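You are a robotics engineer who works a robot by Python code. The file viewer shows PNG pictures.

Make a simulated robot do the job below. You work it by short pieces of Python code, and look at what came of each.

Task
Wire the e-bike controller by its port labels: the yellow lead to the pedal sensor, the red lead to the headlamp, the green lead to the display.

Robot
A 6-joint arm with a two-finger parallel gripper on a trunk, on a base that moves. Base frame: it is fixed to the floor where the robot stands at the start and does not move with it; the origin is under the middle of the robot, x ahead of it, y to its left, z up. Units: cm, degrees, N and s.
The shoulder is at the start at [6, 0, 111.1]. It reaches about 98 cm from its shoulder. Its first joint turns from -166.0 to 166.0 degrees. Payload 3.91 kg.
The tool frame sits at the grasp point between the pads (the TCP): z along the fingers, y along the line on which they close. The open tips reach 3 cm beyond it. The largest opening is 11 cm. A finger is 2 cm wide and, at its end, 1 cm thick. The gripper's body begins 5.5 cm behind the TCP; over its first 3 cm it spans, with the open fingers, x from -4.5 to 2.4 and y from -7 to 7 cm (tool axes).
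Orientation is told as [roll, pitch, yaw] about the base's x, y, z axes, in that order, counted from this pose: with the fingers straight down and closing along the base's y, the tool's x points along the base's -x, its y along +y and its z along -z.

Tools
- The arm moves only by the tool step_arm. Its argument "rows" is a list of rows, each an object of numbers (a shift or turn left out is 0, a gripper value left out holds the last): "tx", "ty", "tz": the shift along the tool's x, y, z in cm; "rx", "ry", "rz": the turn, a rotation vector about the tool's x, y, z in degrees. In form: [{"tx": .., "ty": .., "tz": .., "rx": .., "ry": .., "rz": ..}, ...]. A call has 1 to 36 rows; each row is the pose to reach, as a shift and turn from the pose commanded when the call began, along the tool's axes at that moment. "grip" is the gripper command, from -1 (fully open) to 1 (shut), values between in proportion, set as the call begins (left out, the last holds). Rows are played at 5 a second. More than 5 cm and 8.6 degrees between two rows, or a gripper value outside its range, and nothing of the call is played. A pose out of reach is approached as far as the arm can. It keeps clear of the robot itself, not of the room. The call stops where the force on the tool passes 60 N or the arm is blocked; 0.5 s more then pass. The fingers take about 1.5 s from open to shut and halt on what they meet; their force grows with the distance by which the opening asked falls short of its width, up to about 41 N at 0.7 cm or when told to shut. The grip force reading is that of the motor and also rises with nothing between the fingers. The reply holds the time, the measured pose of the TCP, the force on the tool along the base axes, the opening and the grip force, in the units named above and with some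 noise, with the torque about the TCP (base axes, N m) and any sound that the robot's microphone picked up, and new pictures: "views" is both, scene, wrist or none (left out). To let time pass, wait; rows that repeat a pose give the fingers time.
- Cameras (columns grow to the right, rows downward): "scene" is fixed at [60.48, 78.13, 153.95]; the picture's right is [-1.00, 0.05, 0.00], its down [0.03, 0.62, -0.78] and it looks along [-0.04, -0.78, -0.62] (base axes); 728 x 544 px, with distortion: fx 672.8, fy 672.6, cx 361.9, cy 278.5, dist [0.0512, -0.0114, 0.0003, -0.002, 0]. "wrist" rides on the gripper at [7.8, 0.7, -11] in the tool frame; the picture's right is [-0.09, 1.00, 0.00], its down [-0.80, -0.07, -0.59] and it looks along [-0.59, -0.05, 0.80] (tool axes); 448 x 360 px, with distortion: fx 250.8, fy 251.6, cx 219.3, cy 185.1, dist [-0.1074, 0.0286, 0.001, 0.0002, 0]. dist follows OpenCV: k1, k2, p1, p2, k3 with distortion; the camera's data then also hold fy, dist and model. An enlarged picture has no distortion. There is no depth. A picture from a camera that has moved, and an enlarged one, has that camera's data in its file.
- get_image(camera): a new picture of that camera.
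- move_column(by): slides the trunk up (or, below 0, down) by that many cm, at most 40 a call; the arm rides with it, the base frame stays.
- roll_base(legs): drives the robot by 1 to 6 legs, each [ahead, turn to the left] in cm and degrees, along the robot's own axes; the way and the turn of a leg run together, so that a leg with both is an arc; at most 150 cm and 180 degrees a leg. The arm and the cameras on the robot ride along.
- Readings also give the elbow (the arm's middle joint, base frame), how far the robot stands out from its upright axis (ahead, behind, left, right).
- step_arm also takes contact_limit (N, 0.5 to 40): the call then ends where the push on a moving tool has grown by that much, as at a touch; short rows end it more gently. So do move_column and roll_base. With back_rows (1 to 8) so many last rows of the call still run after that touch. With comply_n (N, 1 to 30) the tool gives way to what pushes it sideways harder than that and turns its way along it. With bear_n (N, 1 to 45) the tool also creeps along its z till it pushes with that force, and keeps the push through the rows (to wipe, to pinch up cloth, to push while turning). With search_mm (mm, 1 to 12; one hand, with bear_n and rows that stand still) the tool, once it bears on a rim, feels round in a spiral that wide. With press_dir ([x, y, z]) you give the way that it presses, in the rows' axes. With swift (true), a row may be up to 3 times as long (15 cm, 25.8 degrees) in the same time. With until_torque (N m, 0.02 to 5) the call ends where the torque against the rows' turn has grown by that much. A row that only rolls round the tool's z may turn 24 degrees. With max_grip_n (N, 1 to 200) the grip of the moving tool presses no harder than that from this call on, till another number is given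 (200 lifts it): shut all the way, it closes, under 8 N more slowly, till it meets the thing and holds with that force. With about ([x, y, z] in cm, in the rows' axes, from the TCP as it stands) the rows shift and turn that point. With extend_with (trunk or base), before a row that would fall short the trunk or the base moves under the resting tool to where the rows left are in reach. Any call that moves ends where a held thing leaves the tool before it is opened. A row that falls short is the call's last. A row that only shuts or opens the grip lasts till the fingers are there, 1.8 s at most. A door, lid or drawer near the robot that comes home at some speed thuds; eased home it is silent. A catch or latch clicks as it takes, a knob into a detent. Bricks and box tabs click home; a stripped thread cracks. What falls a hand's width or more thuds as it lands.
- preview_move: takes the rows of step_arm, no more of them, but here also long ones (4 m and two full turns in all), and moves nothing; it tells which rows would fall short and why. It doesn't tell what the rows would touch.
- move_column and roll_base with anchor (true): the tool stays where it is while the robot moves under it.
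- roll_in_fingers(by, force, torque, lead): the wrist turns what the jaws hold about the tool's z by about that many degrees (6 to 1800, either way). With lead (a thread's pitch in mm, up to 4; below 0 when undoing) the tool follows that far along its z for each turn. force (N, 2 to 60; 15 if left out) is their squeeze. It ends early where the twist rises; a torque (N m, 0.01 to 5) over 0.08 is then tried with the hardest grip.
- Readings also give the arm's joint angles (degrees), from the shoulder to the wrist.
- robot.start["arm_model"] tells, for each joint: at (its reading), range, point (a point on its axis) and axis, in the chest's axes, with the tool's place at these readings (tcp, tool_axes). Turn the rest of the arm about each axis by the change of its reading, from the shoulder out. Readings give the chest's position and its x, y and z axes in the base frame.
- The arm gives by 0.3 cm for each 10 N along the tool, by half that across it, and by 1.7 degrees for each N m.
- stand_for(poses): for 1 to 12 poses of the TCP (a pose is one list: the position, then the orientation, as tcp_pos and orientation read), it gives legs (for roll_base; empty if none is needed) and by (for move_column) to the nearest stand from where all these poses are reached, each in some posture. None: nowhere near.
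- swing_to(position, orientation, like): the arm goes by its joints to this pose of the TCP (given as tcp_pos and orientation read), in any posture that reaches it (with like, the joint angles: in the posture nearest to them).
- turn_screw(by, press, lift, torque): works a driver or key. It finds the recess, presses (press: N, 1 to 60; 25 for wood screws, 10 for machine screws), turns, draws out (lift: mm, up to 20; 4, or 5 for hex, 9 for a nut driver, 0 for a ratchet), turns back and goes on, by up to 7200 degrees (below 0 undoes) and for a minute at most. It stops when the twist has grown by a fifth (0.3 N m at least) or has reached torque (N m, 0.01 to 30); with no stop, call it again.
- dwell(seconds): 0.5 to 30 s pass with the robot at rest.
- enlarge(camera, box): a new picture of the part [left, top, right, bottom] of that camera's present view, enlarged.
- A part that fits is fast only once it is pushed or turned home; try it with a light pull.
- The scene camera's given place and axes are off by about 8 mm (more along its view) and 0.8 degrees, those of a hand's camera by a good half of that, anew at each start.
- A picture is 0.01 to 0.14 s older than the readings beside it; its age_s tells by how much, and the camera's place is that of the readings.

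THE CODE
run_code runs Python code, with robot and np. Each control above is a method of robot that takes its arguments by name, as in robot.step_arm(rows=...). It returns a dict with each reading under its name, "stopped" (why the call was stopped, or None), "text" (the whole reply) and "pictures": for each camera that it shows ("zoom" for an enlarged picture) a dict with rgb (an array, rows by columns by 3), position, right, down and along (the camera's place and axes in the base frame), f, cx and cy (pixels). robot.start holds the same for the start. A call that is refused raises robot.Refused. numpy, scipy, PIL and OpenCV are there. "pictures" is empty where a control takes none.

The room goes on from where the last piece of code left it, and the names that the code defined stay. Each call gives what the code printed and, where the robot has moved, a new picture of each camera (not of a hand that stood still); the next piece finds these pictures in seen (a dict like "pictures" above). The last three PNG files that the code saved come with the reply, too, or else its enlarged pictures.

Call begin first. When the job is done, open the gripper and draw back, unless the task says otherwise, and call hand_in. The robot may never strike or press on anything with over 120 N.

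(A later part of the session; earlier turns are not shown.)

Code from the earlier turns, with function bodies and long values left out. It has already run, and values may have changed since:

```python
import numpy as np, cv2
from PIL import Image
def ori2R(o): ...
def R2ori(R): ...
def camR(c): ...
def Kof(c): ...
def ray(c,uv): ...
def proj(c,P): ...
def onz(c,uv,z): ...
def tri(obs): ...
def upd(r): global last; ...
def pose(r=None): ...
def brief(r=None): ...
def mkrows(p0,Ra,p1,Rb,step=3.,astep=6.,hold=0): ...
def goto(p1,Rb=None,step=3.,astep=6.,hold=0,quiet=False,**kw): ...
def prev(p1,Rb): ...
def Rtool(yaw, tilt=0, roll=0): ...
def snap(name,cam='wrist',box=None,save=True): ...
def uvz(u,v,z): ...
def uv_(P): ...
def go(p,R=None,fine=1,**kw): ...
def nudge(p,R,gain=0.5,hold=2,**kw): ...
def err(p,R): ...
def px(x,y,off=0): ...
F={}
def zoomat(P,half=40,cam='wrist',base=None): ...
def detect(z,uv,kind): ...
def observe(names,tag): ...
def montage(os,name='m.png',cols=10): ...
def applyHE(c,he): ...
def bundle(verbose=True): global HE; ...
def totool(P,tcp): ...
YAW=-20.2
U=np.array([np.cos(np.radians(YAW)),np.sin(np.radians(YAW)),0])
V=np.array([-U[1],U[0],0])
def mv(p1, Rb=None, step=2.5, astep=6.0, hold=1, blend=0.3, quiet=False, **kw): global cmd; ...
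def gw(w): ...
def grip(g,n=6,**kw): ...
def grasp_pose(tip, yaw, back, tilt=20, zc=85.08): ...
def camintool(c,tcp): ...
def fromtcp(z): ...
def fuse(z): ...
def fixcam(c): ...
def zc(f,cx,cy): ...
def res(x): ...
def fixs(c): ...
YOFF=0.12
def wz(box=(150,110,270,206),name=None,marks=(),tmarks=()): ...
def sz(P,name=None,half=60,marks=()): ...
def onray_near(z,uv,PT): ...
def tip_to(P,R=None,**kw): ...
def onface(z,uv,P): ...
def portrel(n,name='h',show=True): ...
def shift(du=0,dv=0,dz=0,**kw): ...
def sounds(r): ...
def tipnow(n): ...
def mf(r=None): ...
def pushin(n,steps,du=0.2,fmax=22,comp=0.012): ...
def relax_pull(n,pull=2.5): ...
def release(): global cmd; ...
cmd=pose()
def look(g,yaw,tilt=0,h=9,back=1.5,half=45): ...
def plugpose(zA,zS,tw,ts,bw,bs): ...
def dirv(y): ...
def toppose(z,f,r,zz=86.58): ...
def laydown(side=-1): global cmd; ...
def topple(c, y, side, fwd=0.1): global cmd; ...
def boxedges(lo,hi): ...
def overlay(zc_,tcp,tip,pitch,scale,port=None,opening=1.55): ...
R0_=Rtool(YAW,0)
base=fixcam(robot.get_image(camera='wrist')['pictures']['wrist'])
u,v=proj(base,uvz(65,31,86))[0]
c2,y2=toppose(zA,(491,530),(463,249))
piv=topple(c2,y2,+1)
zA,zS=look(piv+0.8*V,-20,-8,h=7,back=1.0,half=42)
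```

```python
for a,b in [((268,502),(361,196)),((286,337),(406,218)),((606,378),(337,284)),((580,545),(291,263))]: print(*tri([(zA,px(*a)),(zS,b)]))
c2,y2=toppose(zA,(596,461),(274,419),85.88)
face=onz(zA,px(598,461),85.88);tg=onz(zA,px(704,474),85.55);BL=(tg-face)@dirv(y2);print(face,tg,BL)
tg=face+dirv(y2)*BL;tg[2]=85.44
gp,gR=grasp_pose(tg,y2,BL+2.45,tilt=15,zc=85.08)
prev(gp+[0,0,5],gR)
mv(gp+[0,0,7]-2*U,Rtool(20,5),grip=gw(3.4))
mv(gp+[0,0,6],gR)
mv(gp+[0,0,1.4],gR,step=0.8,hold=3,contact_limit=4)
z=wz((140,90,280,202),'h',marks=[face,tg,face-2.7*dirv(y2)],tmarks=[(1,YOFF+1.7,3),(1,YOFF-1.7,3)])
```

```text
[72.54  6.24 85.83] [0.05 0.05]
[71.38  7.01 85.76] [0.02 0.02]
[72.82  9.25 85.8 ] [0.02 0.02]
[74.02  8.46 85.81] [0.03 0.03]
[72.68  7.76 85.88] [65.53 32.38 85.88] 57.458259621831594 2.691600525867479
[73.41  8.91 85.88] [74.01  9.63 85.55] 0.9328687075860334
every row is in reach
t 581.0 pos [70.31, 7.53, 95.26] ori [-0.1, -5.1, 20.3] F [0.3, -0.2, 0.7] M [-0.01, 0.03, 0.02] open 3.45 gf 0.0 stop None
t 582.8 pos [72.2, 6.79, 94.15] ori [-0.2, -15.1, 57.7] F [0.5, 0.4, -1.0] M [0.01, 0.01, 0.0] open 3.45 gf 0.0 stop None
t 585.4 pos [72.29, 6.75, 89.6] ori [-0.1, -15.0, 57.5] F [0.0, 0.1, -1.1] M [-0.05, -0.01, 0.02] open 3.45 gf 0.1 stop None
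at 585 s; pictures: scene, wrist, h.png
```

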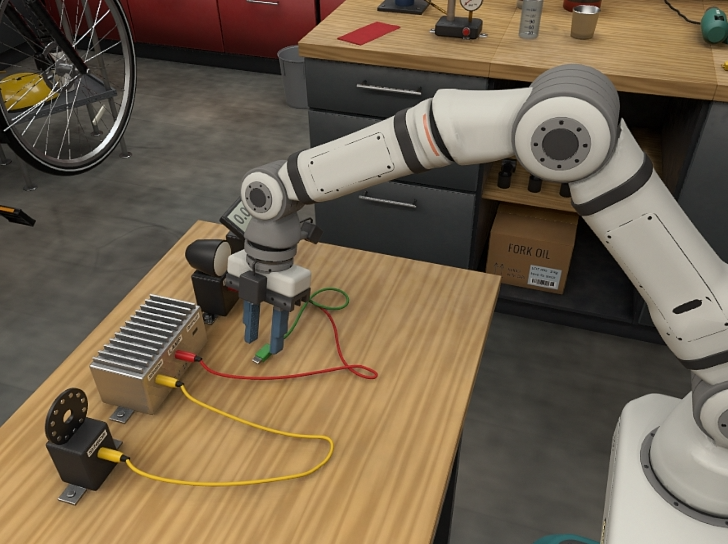

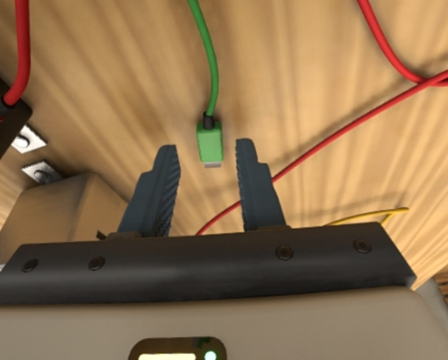

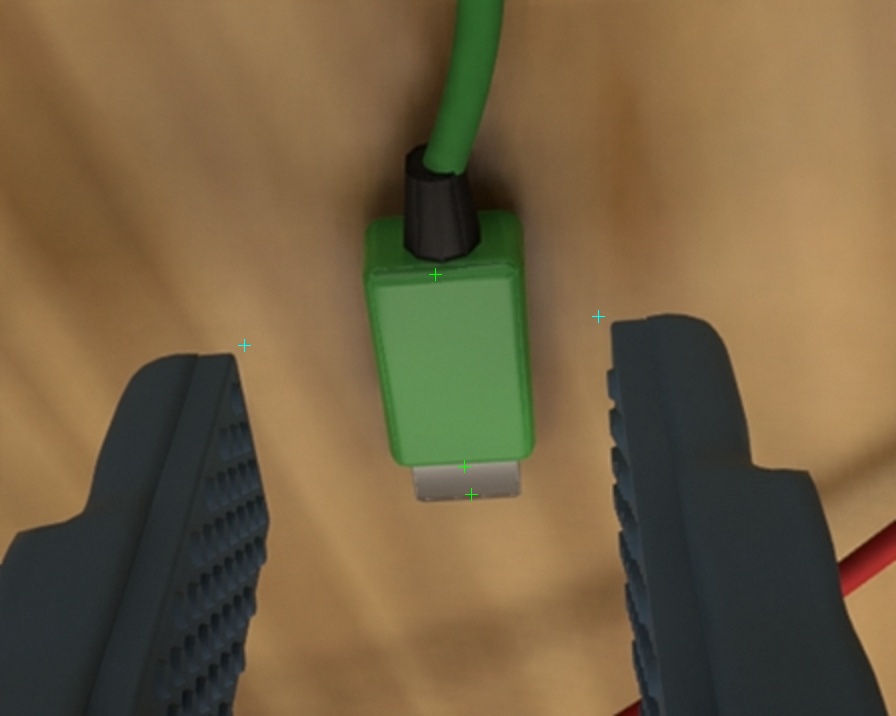

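```python
gp,gR=grasp_pose(tg+0.08*dirv(y2+90),y2-1.5,BL+2.45,tilt=15,zc=85.08)
r=mv(gp,gR,step=0.25,hold=2,contact_limit=4)
grip(1,8,max_grip_n=200)
z=wz((172,145,247,205));tcp_g=z['tcp'];tipT0=totool(tg,tcp_g);tipT0[1]=YOFF;print(tipT0)
Ri=Rtool(YAW,15);axT=Ri.T@U
mv(cmd[0]+[0,0,4.5],step=0.8)
mv(uvz(65,33,92.8),Ri,step=1,astep=5,hold=3,contact_limit=3)
upd(robot.dwell(seconds=0.5))
z=wz((172,145,247,205));zb=wz((167,110,242,170))
tw=z['tcp'][0]+z['tcp'][1]@tipT0
zS2=sz(tw-2*U,None,half=40)
Image.fromarray(overlay(zS2,z['tcp'],tipT0,0,2)[200:800,200:1100]).save('o1.png')
Image.fromarray(np.hstack([overlay(z,z['tcp'],tipT0,0,2)[:,150:700],overlay(zb,z['tcp'],tipT0,0,2)[:,200:750]])).save('o2.png')
```

```text
t 587.2 pos [72.07, 6.86, 88.28] ori [-0.2, -15.1, 55.9] F [-0.1, 0.4, 0.3] M [-0.04, -0.02, 0.02] open 3.45 gf 0.1 stop None
t 589.4 pos [72.08, 6.86, 88.25] ori [-0.2, -15.1, 55.9] F [0.8, 1.0, 0.0] M [0.03, -0.01, -0.02] open 1.49 gf 41.1 stop None
[-2.5   0.12  3.53]
t 591.1 pos [72.14, 7.08, 92.73] ori [-0.2, -15.1, 55.9] F [0.6, -0.3, -0.7] M [0.01, 0.0, 0.02] open 1.49 gf 41.2 stop None
t 595.0 pos [72.42, 8.59, 92.87] ori [0.1, -14.8, -20.1] F [-0.2, 0.4, -0.4] M [0.01, 0.01, -0.03] open 1.49 gf 40.9 stop None
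at 596 s; pictures: scene, wrist, o1.png, o2.png
```

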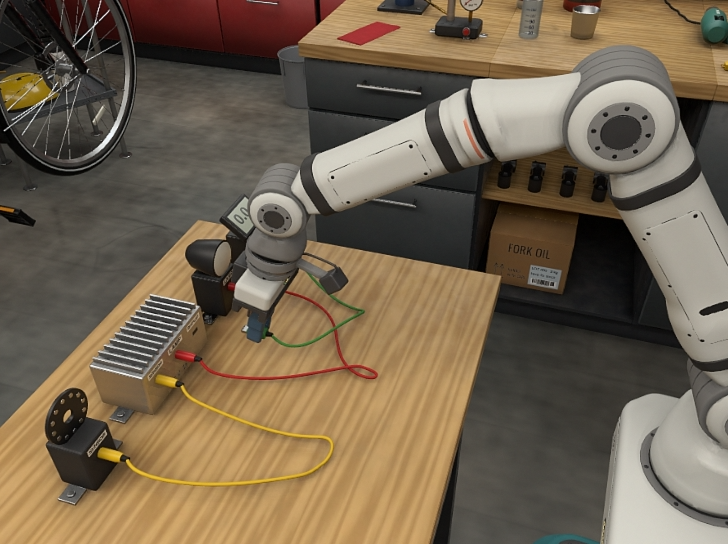

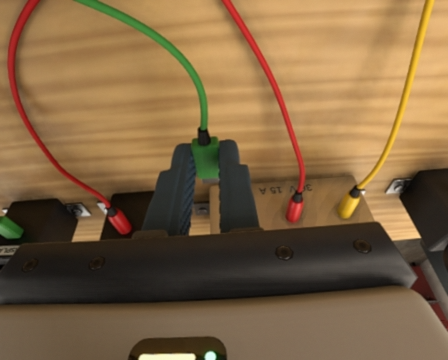

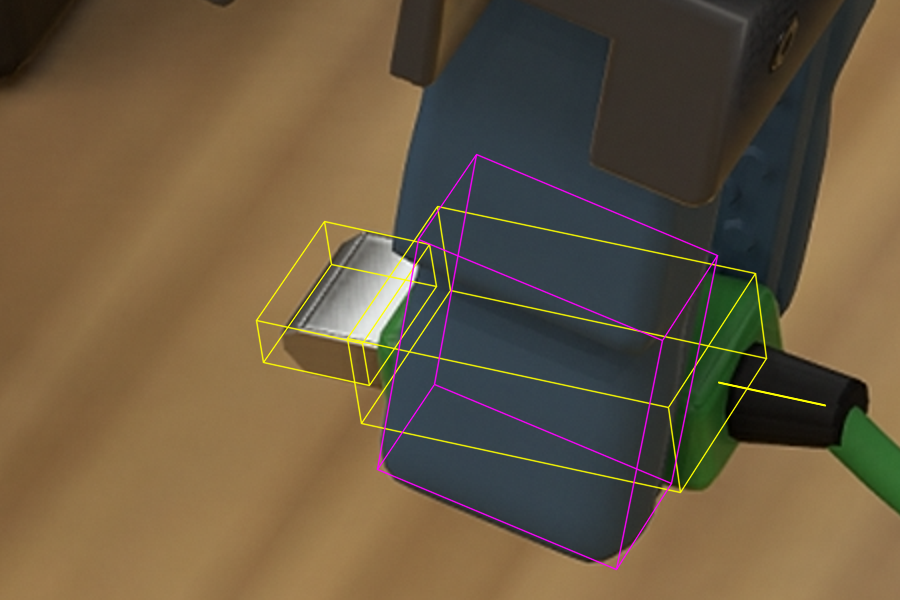

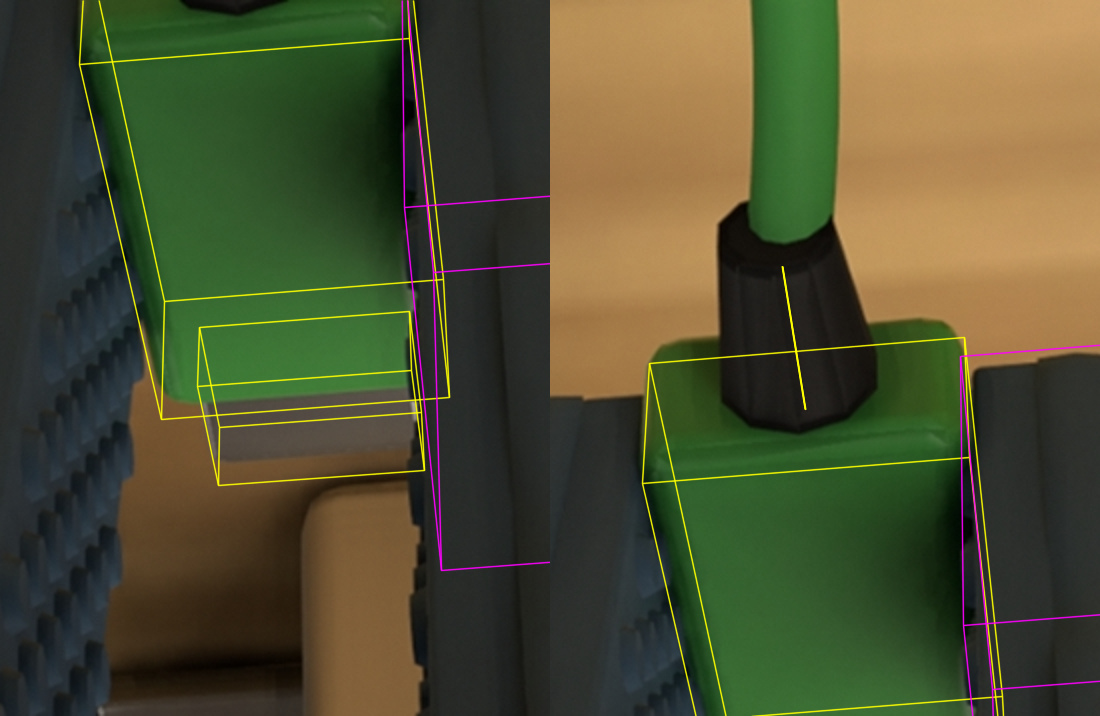

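```python
tipT=tipT0-0.17*axT
tip_to(F['cD']-2.5*U,step=1.0,contact_limit=4)
tip_to(F['cD']-1.2*U,step=0.6,hold=3,contact_limit=5)
e,z=portrel('cD',show=False)
shift(-e[0]-0.5,-e[1]*0.5,-e[2]*0.5,contact_limit=4)
e,z=portrel('cD',show=False)
zS2=sz(F['cD']-3*U,None,half=40)
Image.fromarray(overlay(zS2,z['tcp'],tipT,0,2,F['cD'])[200:800,200:1100]).save('o1.png')
Image.fromarray(overlay(z,z['tcp'],tipT,0,2,F['cD'])).save('o2.png')
```

```text
t 597.7 pos [76.66, 8.94, 92.43] ori [0.1, -14.8, -20.1] F [-0.8, 0.8, 0.1] M [0.01, 0.02, -0.01] open 1.49 gf 41.2 stop None
t 599.1 pos [78.16, 8.6, 92.29] ori [0.1, -14.8, -20.1] F [-0.2, 0.1, -0.1] M [-0.02, -0.02, -0.01] open 1.49 gf 41.2 stop None
NOT seen [0. 0. 0.] tip-port [-1.09  0.15 -0.05] ori [  0.06 -14.84 -20.08]
t 600.6 pos [78.57, 8.28, 92.2] ori [0.1, -14.8, -20.1] F [0.1, -0.6, -0.3] M [-0.01, -0.02, 0.03] open 1.49 gf 41.0 stop None
NOT seen [0. 0. 0.] tip-port [-0.63  0.   -0.1 ] ori [  0.11 -14.79 -20.09]
at 601 s; pictures: scene, wrist, o1.png, o2.png
```

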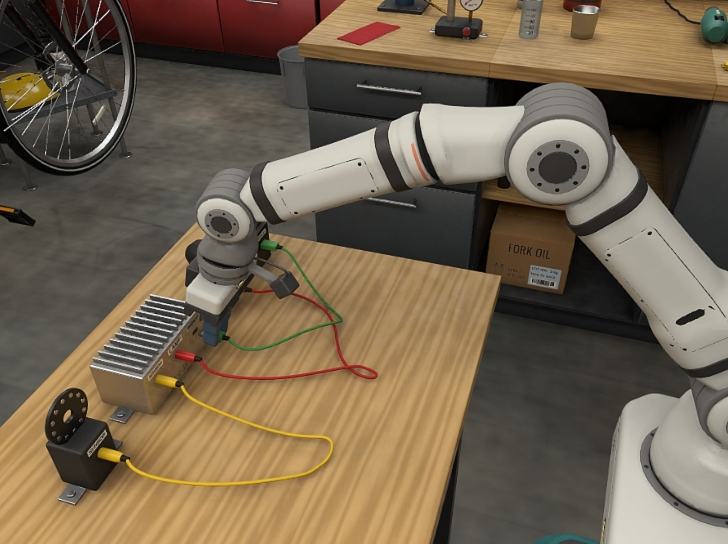

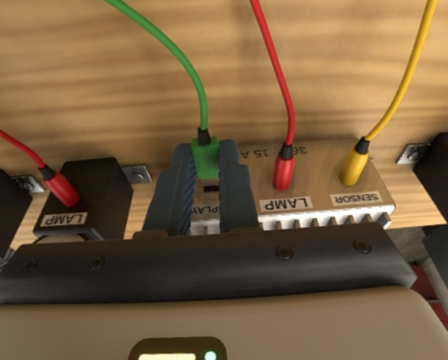

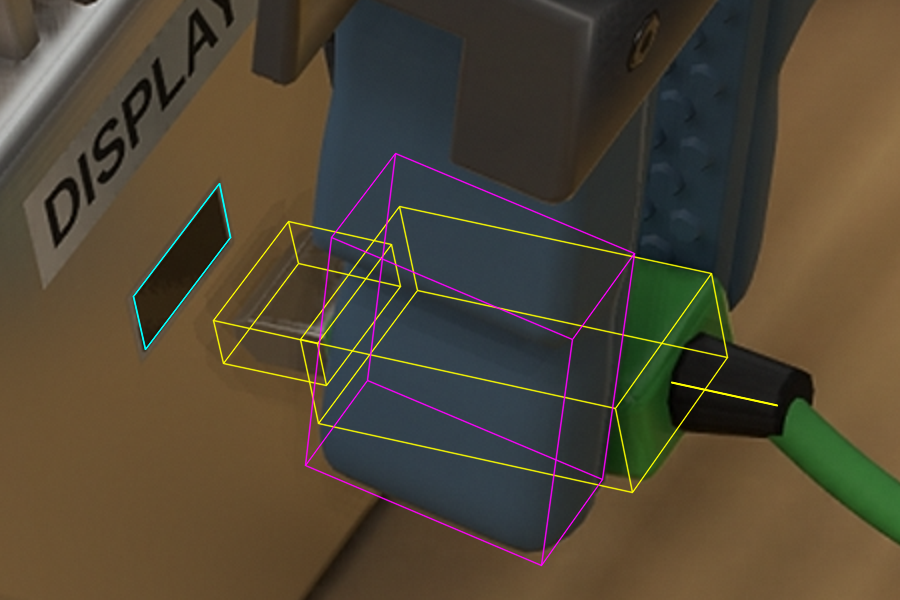

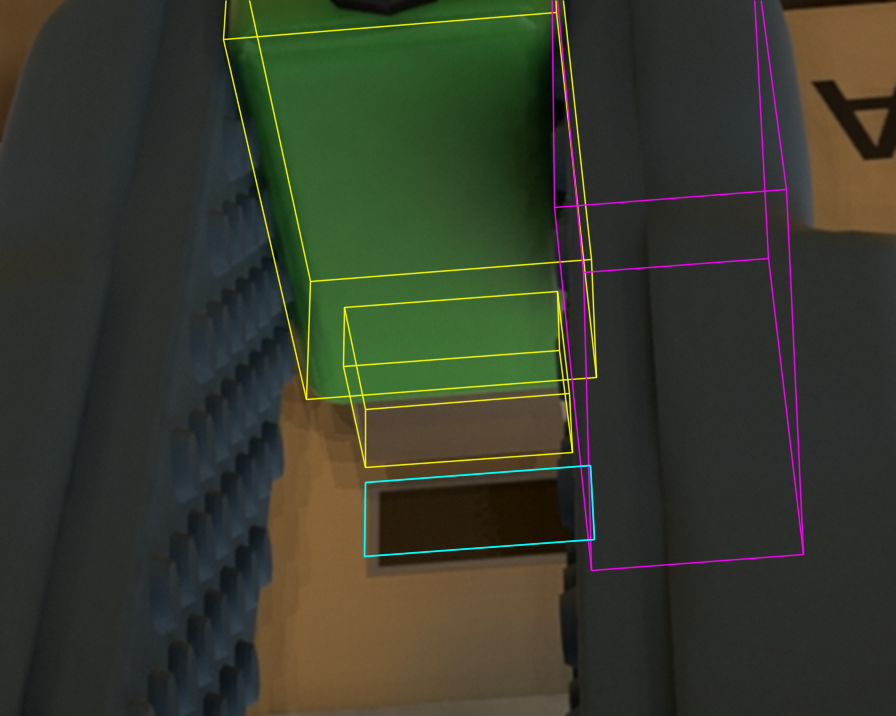

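```python
shift(0.3,0.05,0.02,contact_limit=4)
r=shift(0.85,0.0,0.0,step=0.1,contact_limit=6);print(mf(),sounds(r))
e,z=portrel('cD','h0')
```

```text
t 602.1 pos [79.13, 8.15, 92.09] ori [0.1, -14.8, -20.1] F [-0.2, -0.8, -0.4] M [0.04, -0.02, 0.04] open 1.49 gf 40.2 stop None
t 604.7 pos [79.52, 7.89, 92.33] ori [0.1, -14.1, -20.0] F [-0.1, 0.4, 0.0] M [-0.01, 0.01, -0.04] open 1.49 gf 40.9 stop stopped in row 10: the force on the tool changed by as much as was asked; the commanded pose now lies on the row's line, as far along as the tool got
[-0.23  0.34  0.  ] []
NOT seen [0. 0. 0.] tip-port [ 0.36  0.02 -0.05] ori [  0.06 -14.15 -20.07]
at 605 s; pictures: scene, wrist, h0.png
```

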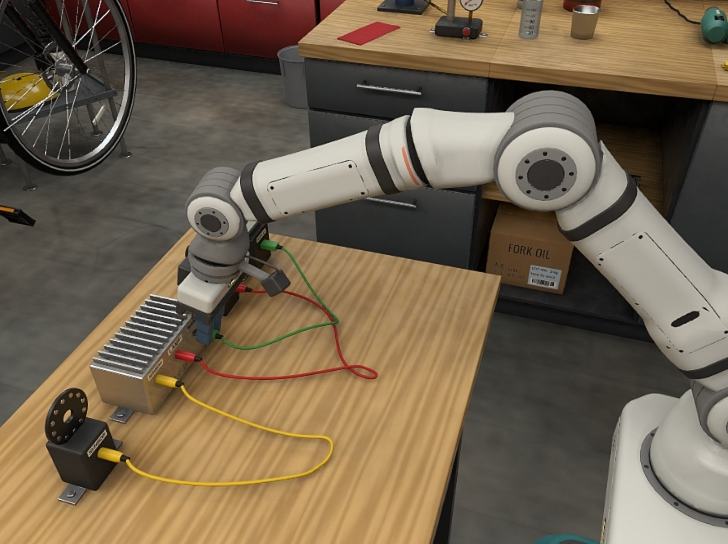

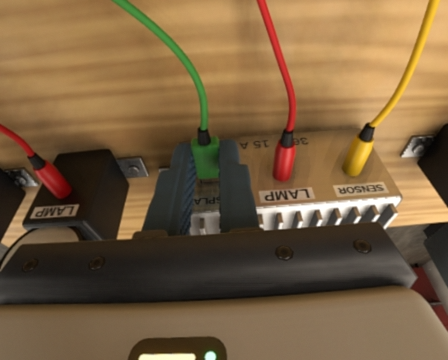

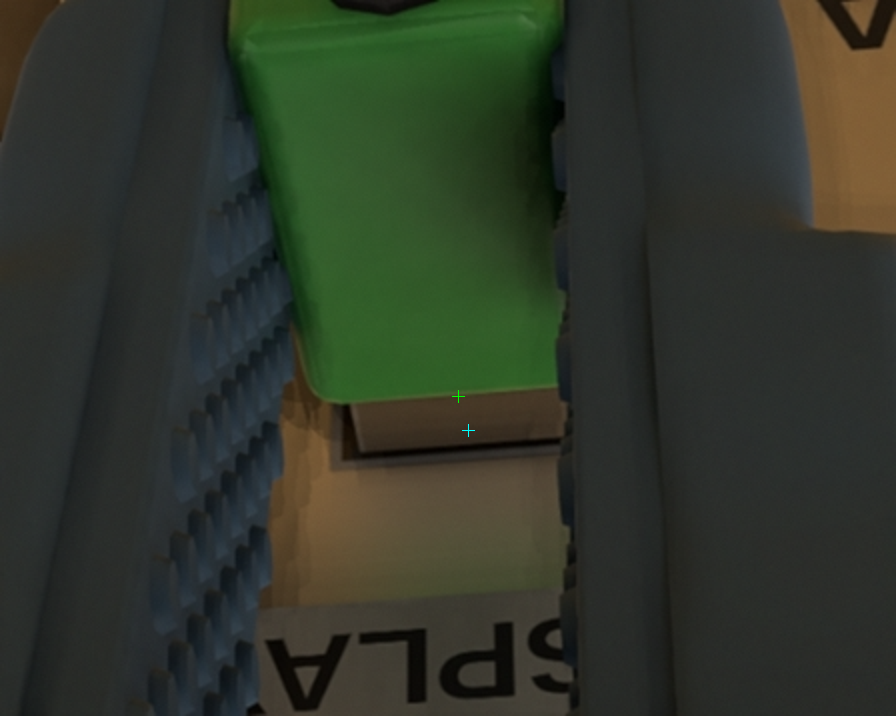

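```python
pushin('cD',10,du=0.2,fmax=16)
e,z=portrel('cD','h1')
```

```text
tip [ 0.36 -0.   -0.01] F [-2.1  -0.81  0.91] M [-0.03, 0.01, -0.02] []
tip [ 0.43  0.08 -0.14] F [-6.38 -0.68  0.33] M [0.05, 0.14, 0.01] []
tip [ 0.48  0.12 -0.13] F [-9.49  0.56 -1.12] M [0.12, 0.25, 0.05] []
tip [ 0.7   0.04 -0.1 ] F [-8.99  0.43  0.59] M [0.1, 0.19, 0.02] []
tip [ 1.    0.05 -0.17] F [-10.15  -1.14   1.  ] M [0.03, 0.27, -0.07] ['heard: snap']
tip [ 1.    0.06 -0.17] F [-11.16  -1.2    0.67] M [0.1, 0.28, -0.05] []
tip [ 1.01  0.06 -0.16] F [-19.94   1.09   0.54] M [0.19, 0.43, 0.06] []
NOT seen [0. 0. 0.] tip-port [ 0.98  0.11 -0.07] ori [  0.09 -13.01 -20.  ]
at 614 s; pictures: scene, wrist, h1.png
```

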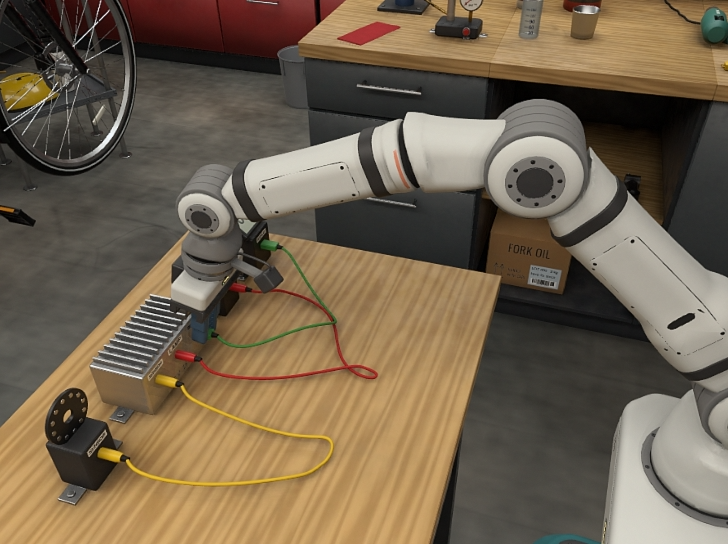

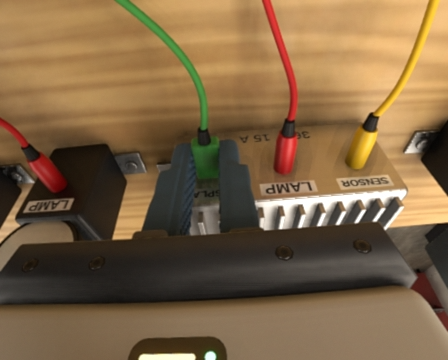

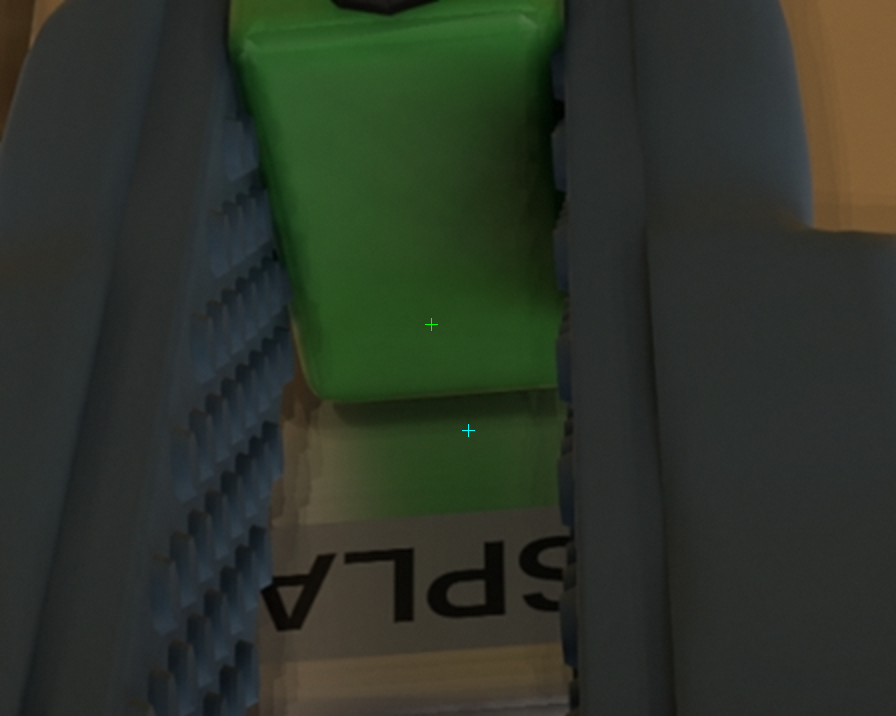

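```python
relax_pull('cD',pull=1.5)
release()
mv(uvz(58,33,106),Rtool(YAW,10),grip=-1,hold=2)
mv(uvz(48,30,112),Rtool(YAW,10),hold=2)
r=upd(robot.dwell(seconds=5));print(sounds(r))
sz(F['cL']-2*U,'s1',half=62);sz((F['dL']+F['dD'])/2-2*U,'s2',half=62);s_=sz(F['dS']-2*U,'s3',half=62)
```

```text
tip [ 1.01  0.05 -0.17] F [-14.32   0.24   0.31] []
tip [ 1.02  0.05 -0.17] F [-11.06  -0.46  -1.18] []
tip [ 1.01  0.05 -0.17] F [-8.67 -0.64 -0.81] []
tip [ 1.02  0.06 -0.16] F [-1.85  1.94  0.27] []
tip [ 1.02  0.06 -0.16] F [-1.55  2.2   0.21] []
tip [ 1.01  0.06 -0.16] F [1.83 1.07 0.31] []
[0.21 0.22 0.3 ]
t 622.0 pos [79.99, 7.73, 92.19] ori [0.0, -14.3, -20.1] F [0.1, 0.1, -0.3] M [-0.02, 0.01, 0.01] open 3.18 gf 0.0 stop None
[]
t 623.8 pos [79.35, 7.95, 95.48] ori [0.1, -14.3, -20.1] F [0.4, -0.4, -0.8] M [0.0, 0.02, -0.01] open 3.18 gf 0.1 stop None
t 625.1 pos [75.54, 9.48, 99.6] ori [0.0, -14.3, -20.1] F [-0.2, 1.6, -0.1] M [-0.01, 0.01, 0.03] open 3.18 gf 0.1 stop None
t 626.5 pos [66.09, 10.62, 106.17] ori [0.1, -10.1, -20.1] F [0.7, -0.5, -0.3] M [-0.01, 0.02, 0.01] open 11.0 gf 0.0 stop None
t 628.1 pos [55.38, 11.56, 112.16] ori [0.0, -9.8, -20.1] F [1.4, 0.0, -0.2] M [0.0, -0.02, 0.02] open 11.0 gf 0.1 stop None
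[]
at 633 s; pictures: scene, wrist, s1.png, s2.png, s3.png
```

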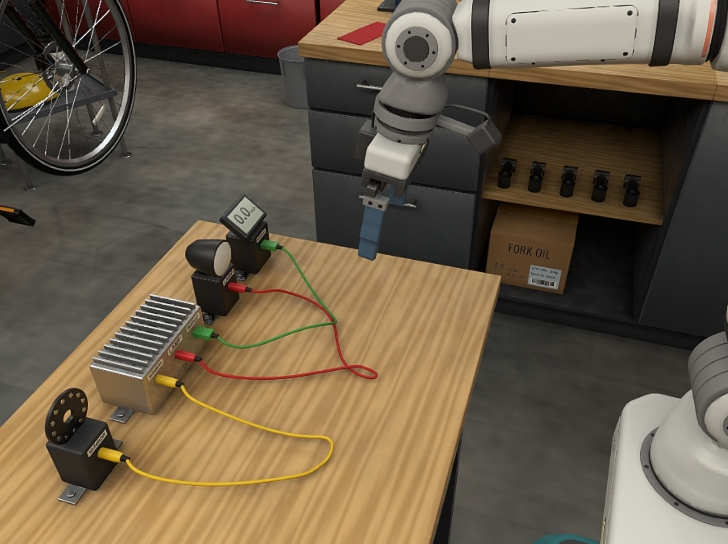

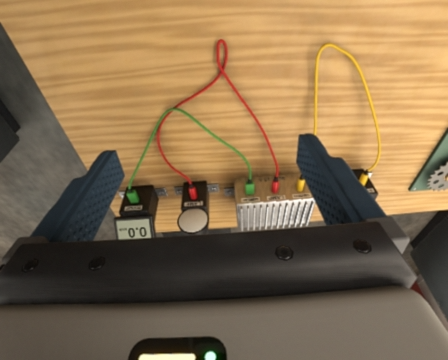

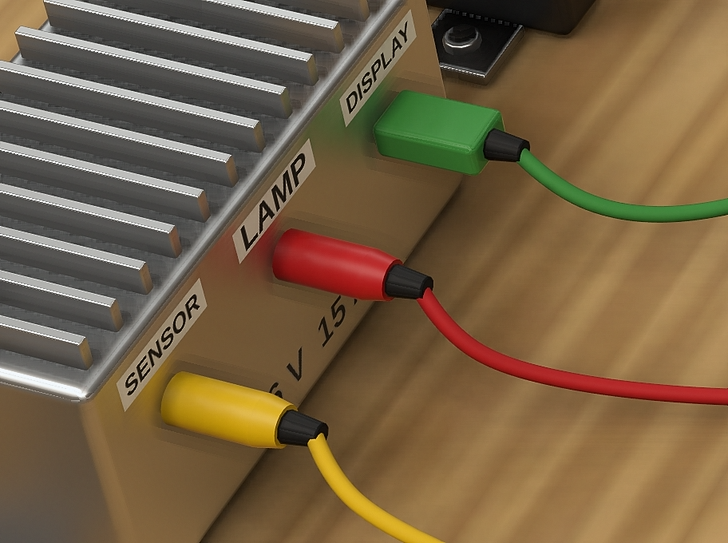

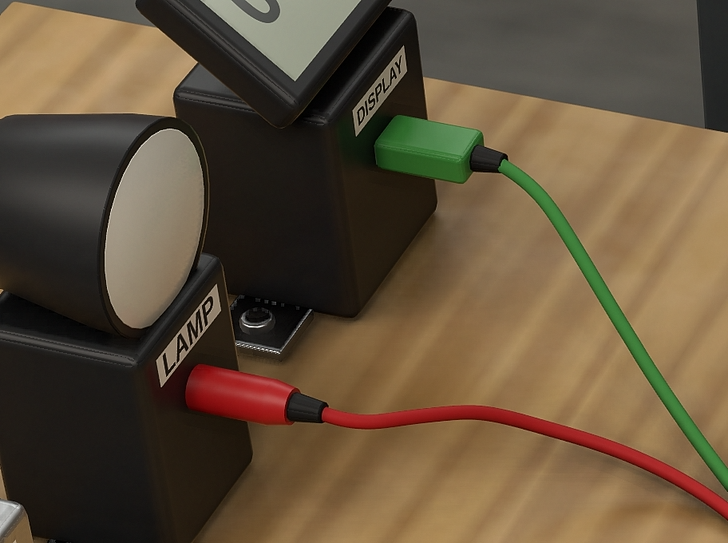

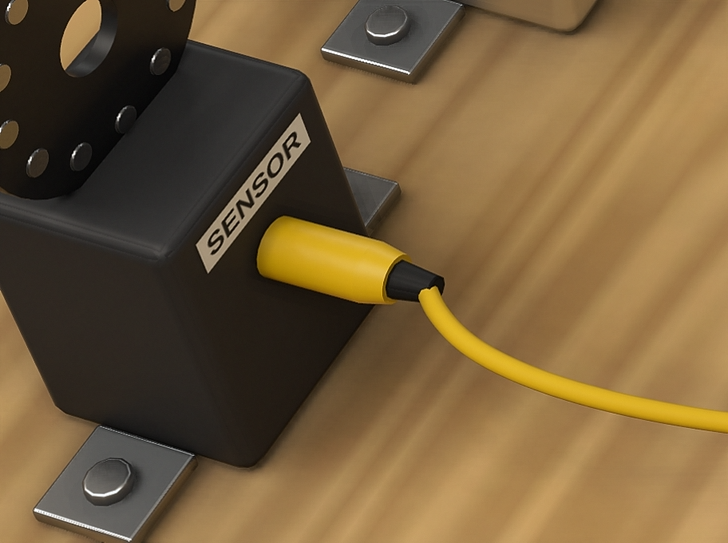

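```python
r=upd(robot.move_column(by=18,anchor=True));cmd=pose()
Rv=Rtool(YAW+90,0)
prev(uvz(75,45,108),Rv)
mv(uvz(62,25,112),Rv)
tiles=[]
for v_,ns_ in [(12,['dD','dL']),(33,['cD','cL','cS']),(51,['dS'])]:
    mv(uvz(75,v_,108),Rv,hold=3);upd(robot.dwell(seconds=0.5))
    base=fixcam(robot.get_image(camera='wrist')['pictures']['wrist'])
    for n in ns_:
        zz_=zoomat(F[n]-1.2*U,38,base=base);im=zz_['rgb'].copy();cv2.putText(im,n,(5,25),0,0.8,(255,255,0),2);tiles.append(cv2.resize(im,(448,358)))
Image.fromarray(np.vstack([np.hstack(tiles[:3]),np.hstack(tiles[3:])])).save('final.png')
mv(uvz(60,38,114),Rtool(20,0))
mv(uvz(46,28,115),Rtool(YAW,0),hold=2)
```

```text
every row is in reach
t 640.0 pos [66.59, 1.94, 112.37] ori [-0.1, -0.2, 69.5] F [0.9, 0.2, 0.2] M [-0.03, 0.02, -0.03] open 11.0 gf 0.0 stop None
t 642.4 pos [74.53, -14.79, 108.15] ori [-0.1, -0.1, 69.4] F [0.2, 0.9, 0.0] M [-0.02, -0.02, 0.0] open 11.0 gf 0.0 stop None
t 645.3 pos [81.94, 5.18, 108.02] ori [-0.2, 0.0, 69.9] F [-0.7, 0.4, 0.5] M [0.0, -0.01, 0.0] open 11.0 gf 0.0 stop None
t 648.5 pos [88.06, 21.81, 107.94] ori [0.0, 0.0, 69.8] F [0.8, 0.2, 0.4] M [0.01, 0.02, 0.0] open 11.0 gf 0.1 stop None
t 651.4 pos [69.45, 15.12, 113.96] ori [-0.1, -0.2, 20.0] F [0.3, 0.1, -0.6] M [0.02, -0.01, -0.01] open 11.0 gf 0.0 stop None
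t 653.3 pos [53.16, 10.5, 115.03] ori [0.1, -0.2, -20.2] F [0.5, 0.7, 0.0] M [0.04, 0.05, 0.03] open 11.0 gf 0.0 stop None
at 653 s; pictures: scene, wrist, final.png
```

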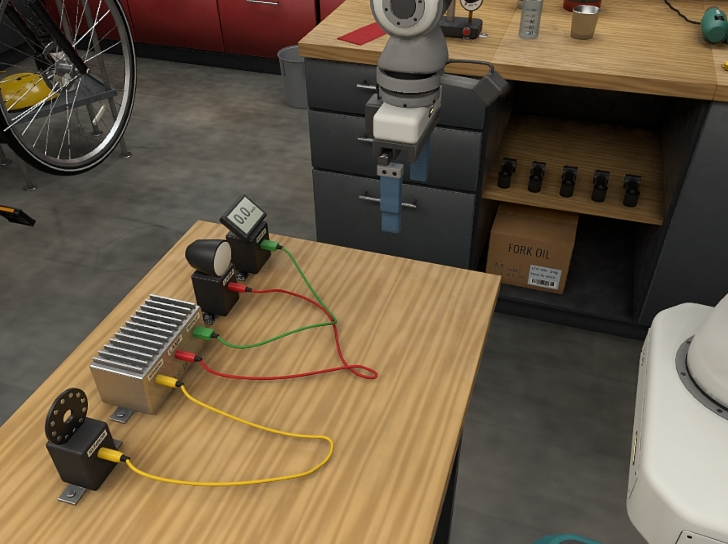

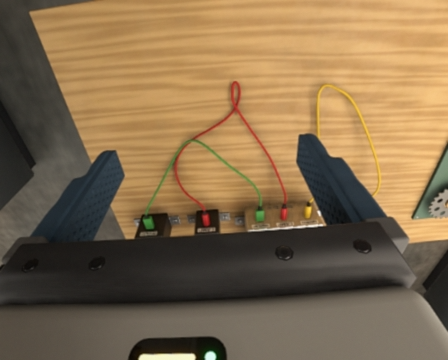

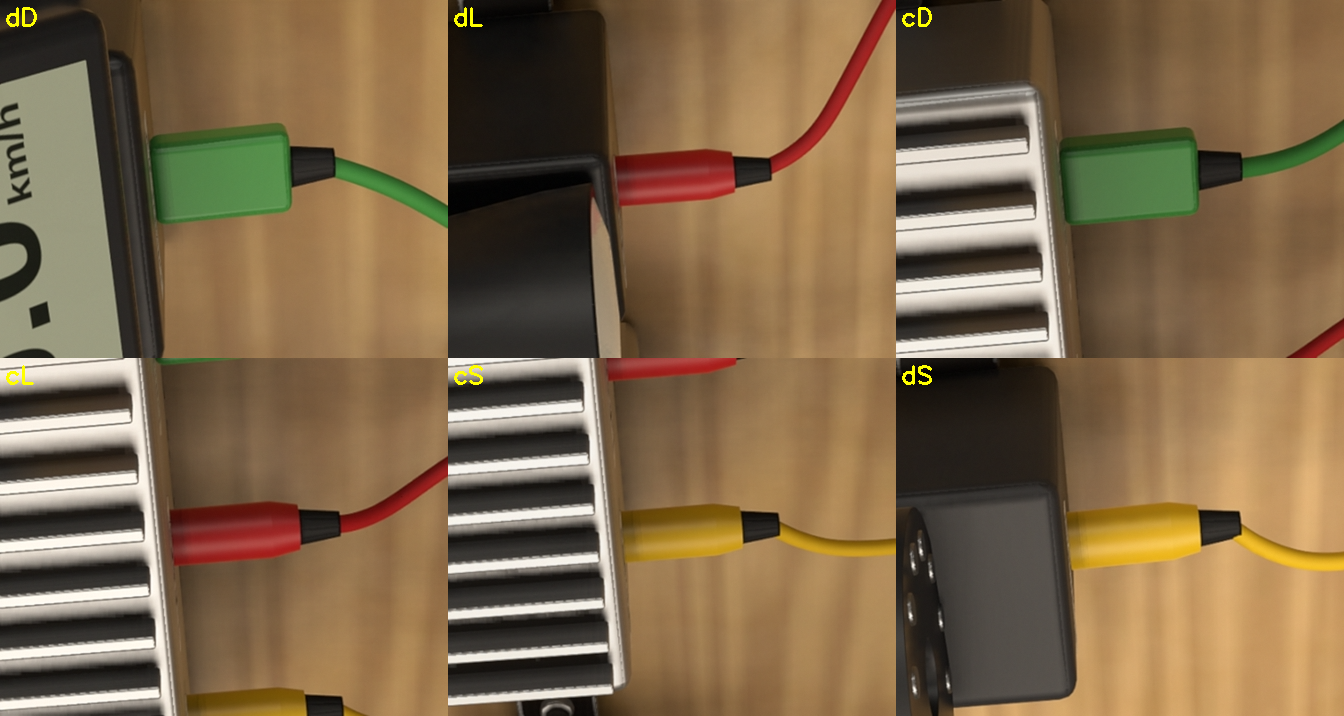

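Request:
hand_in()

```text
Handed in.
```

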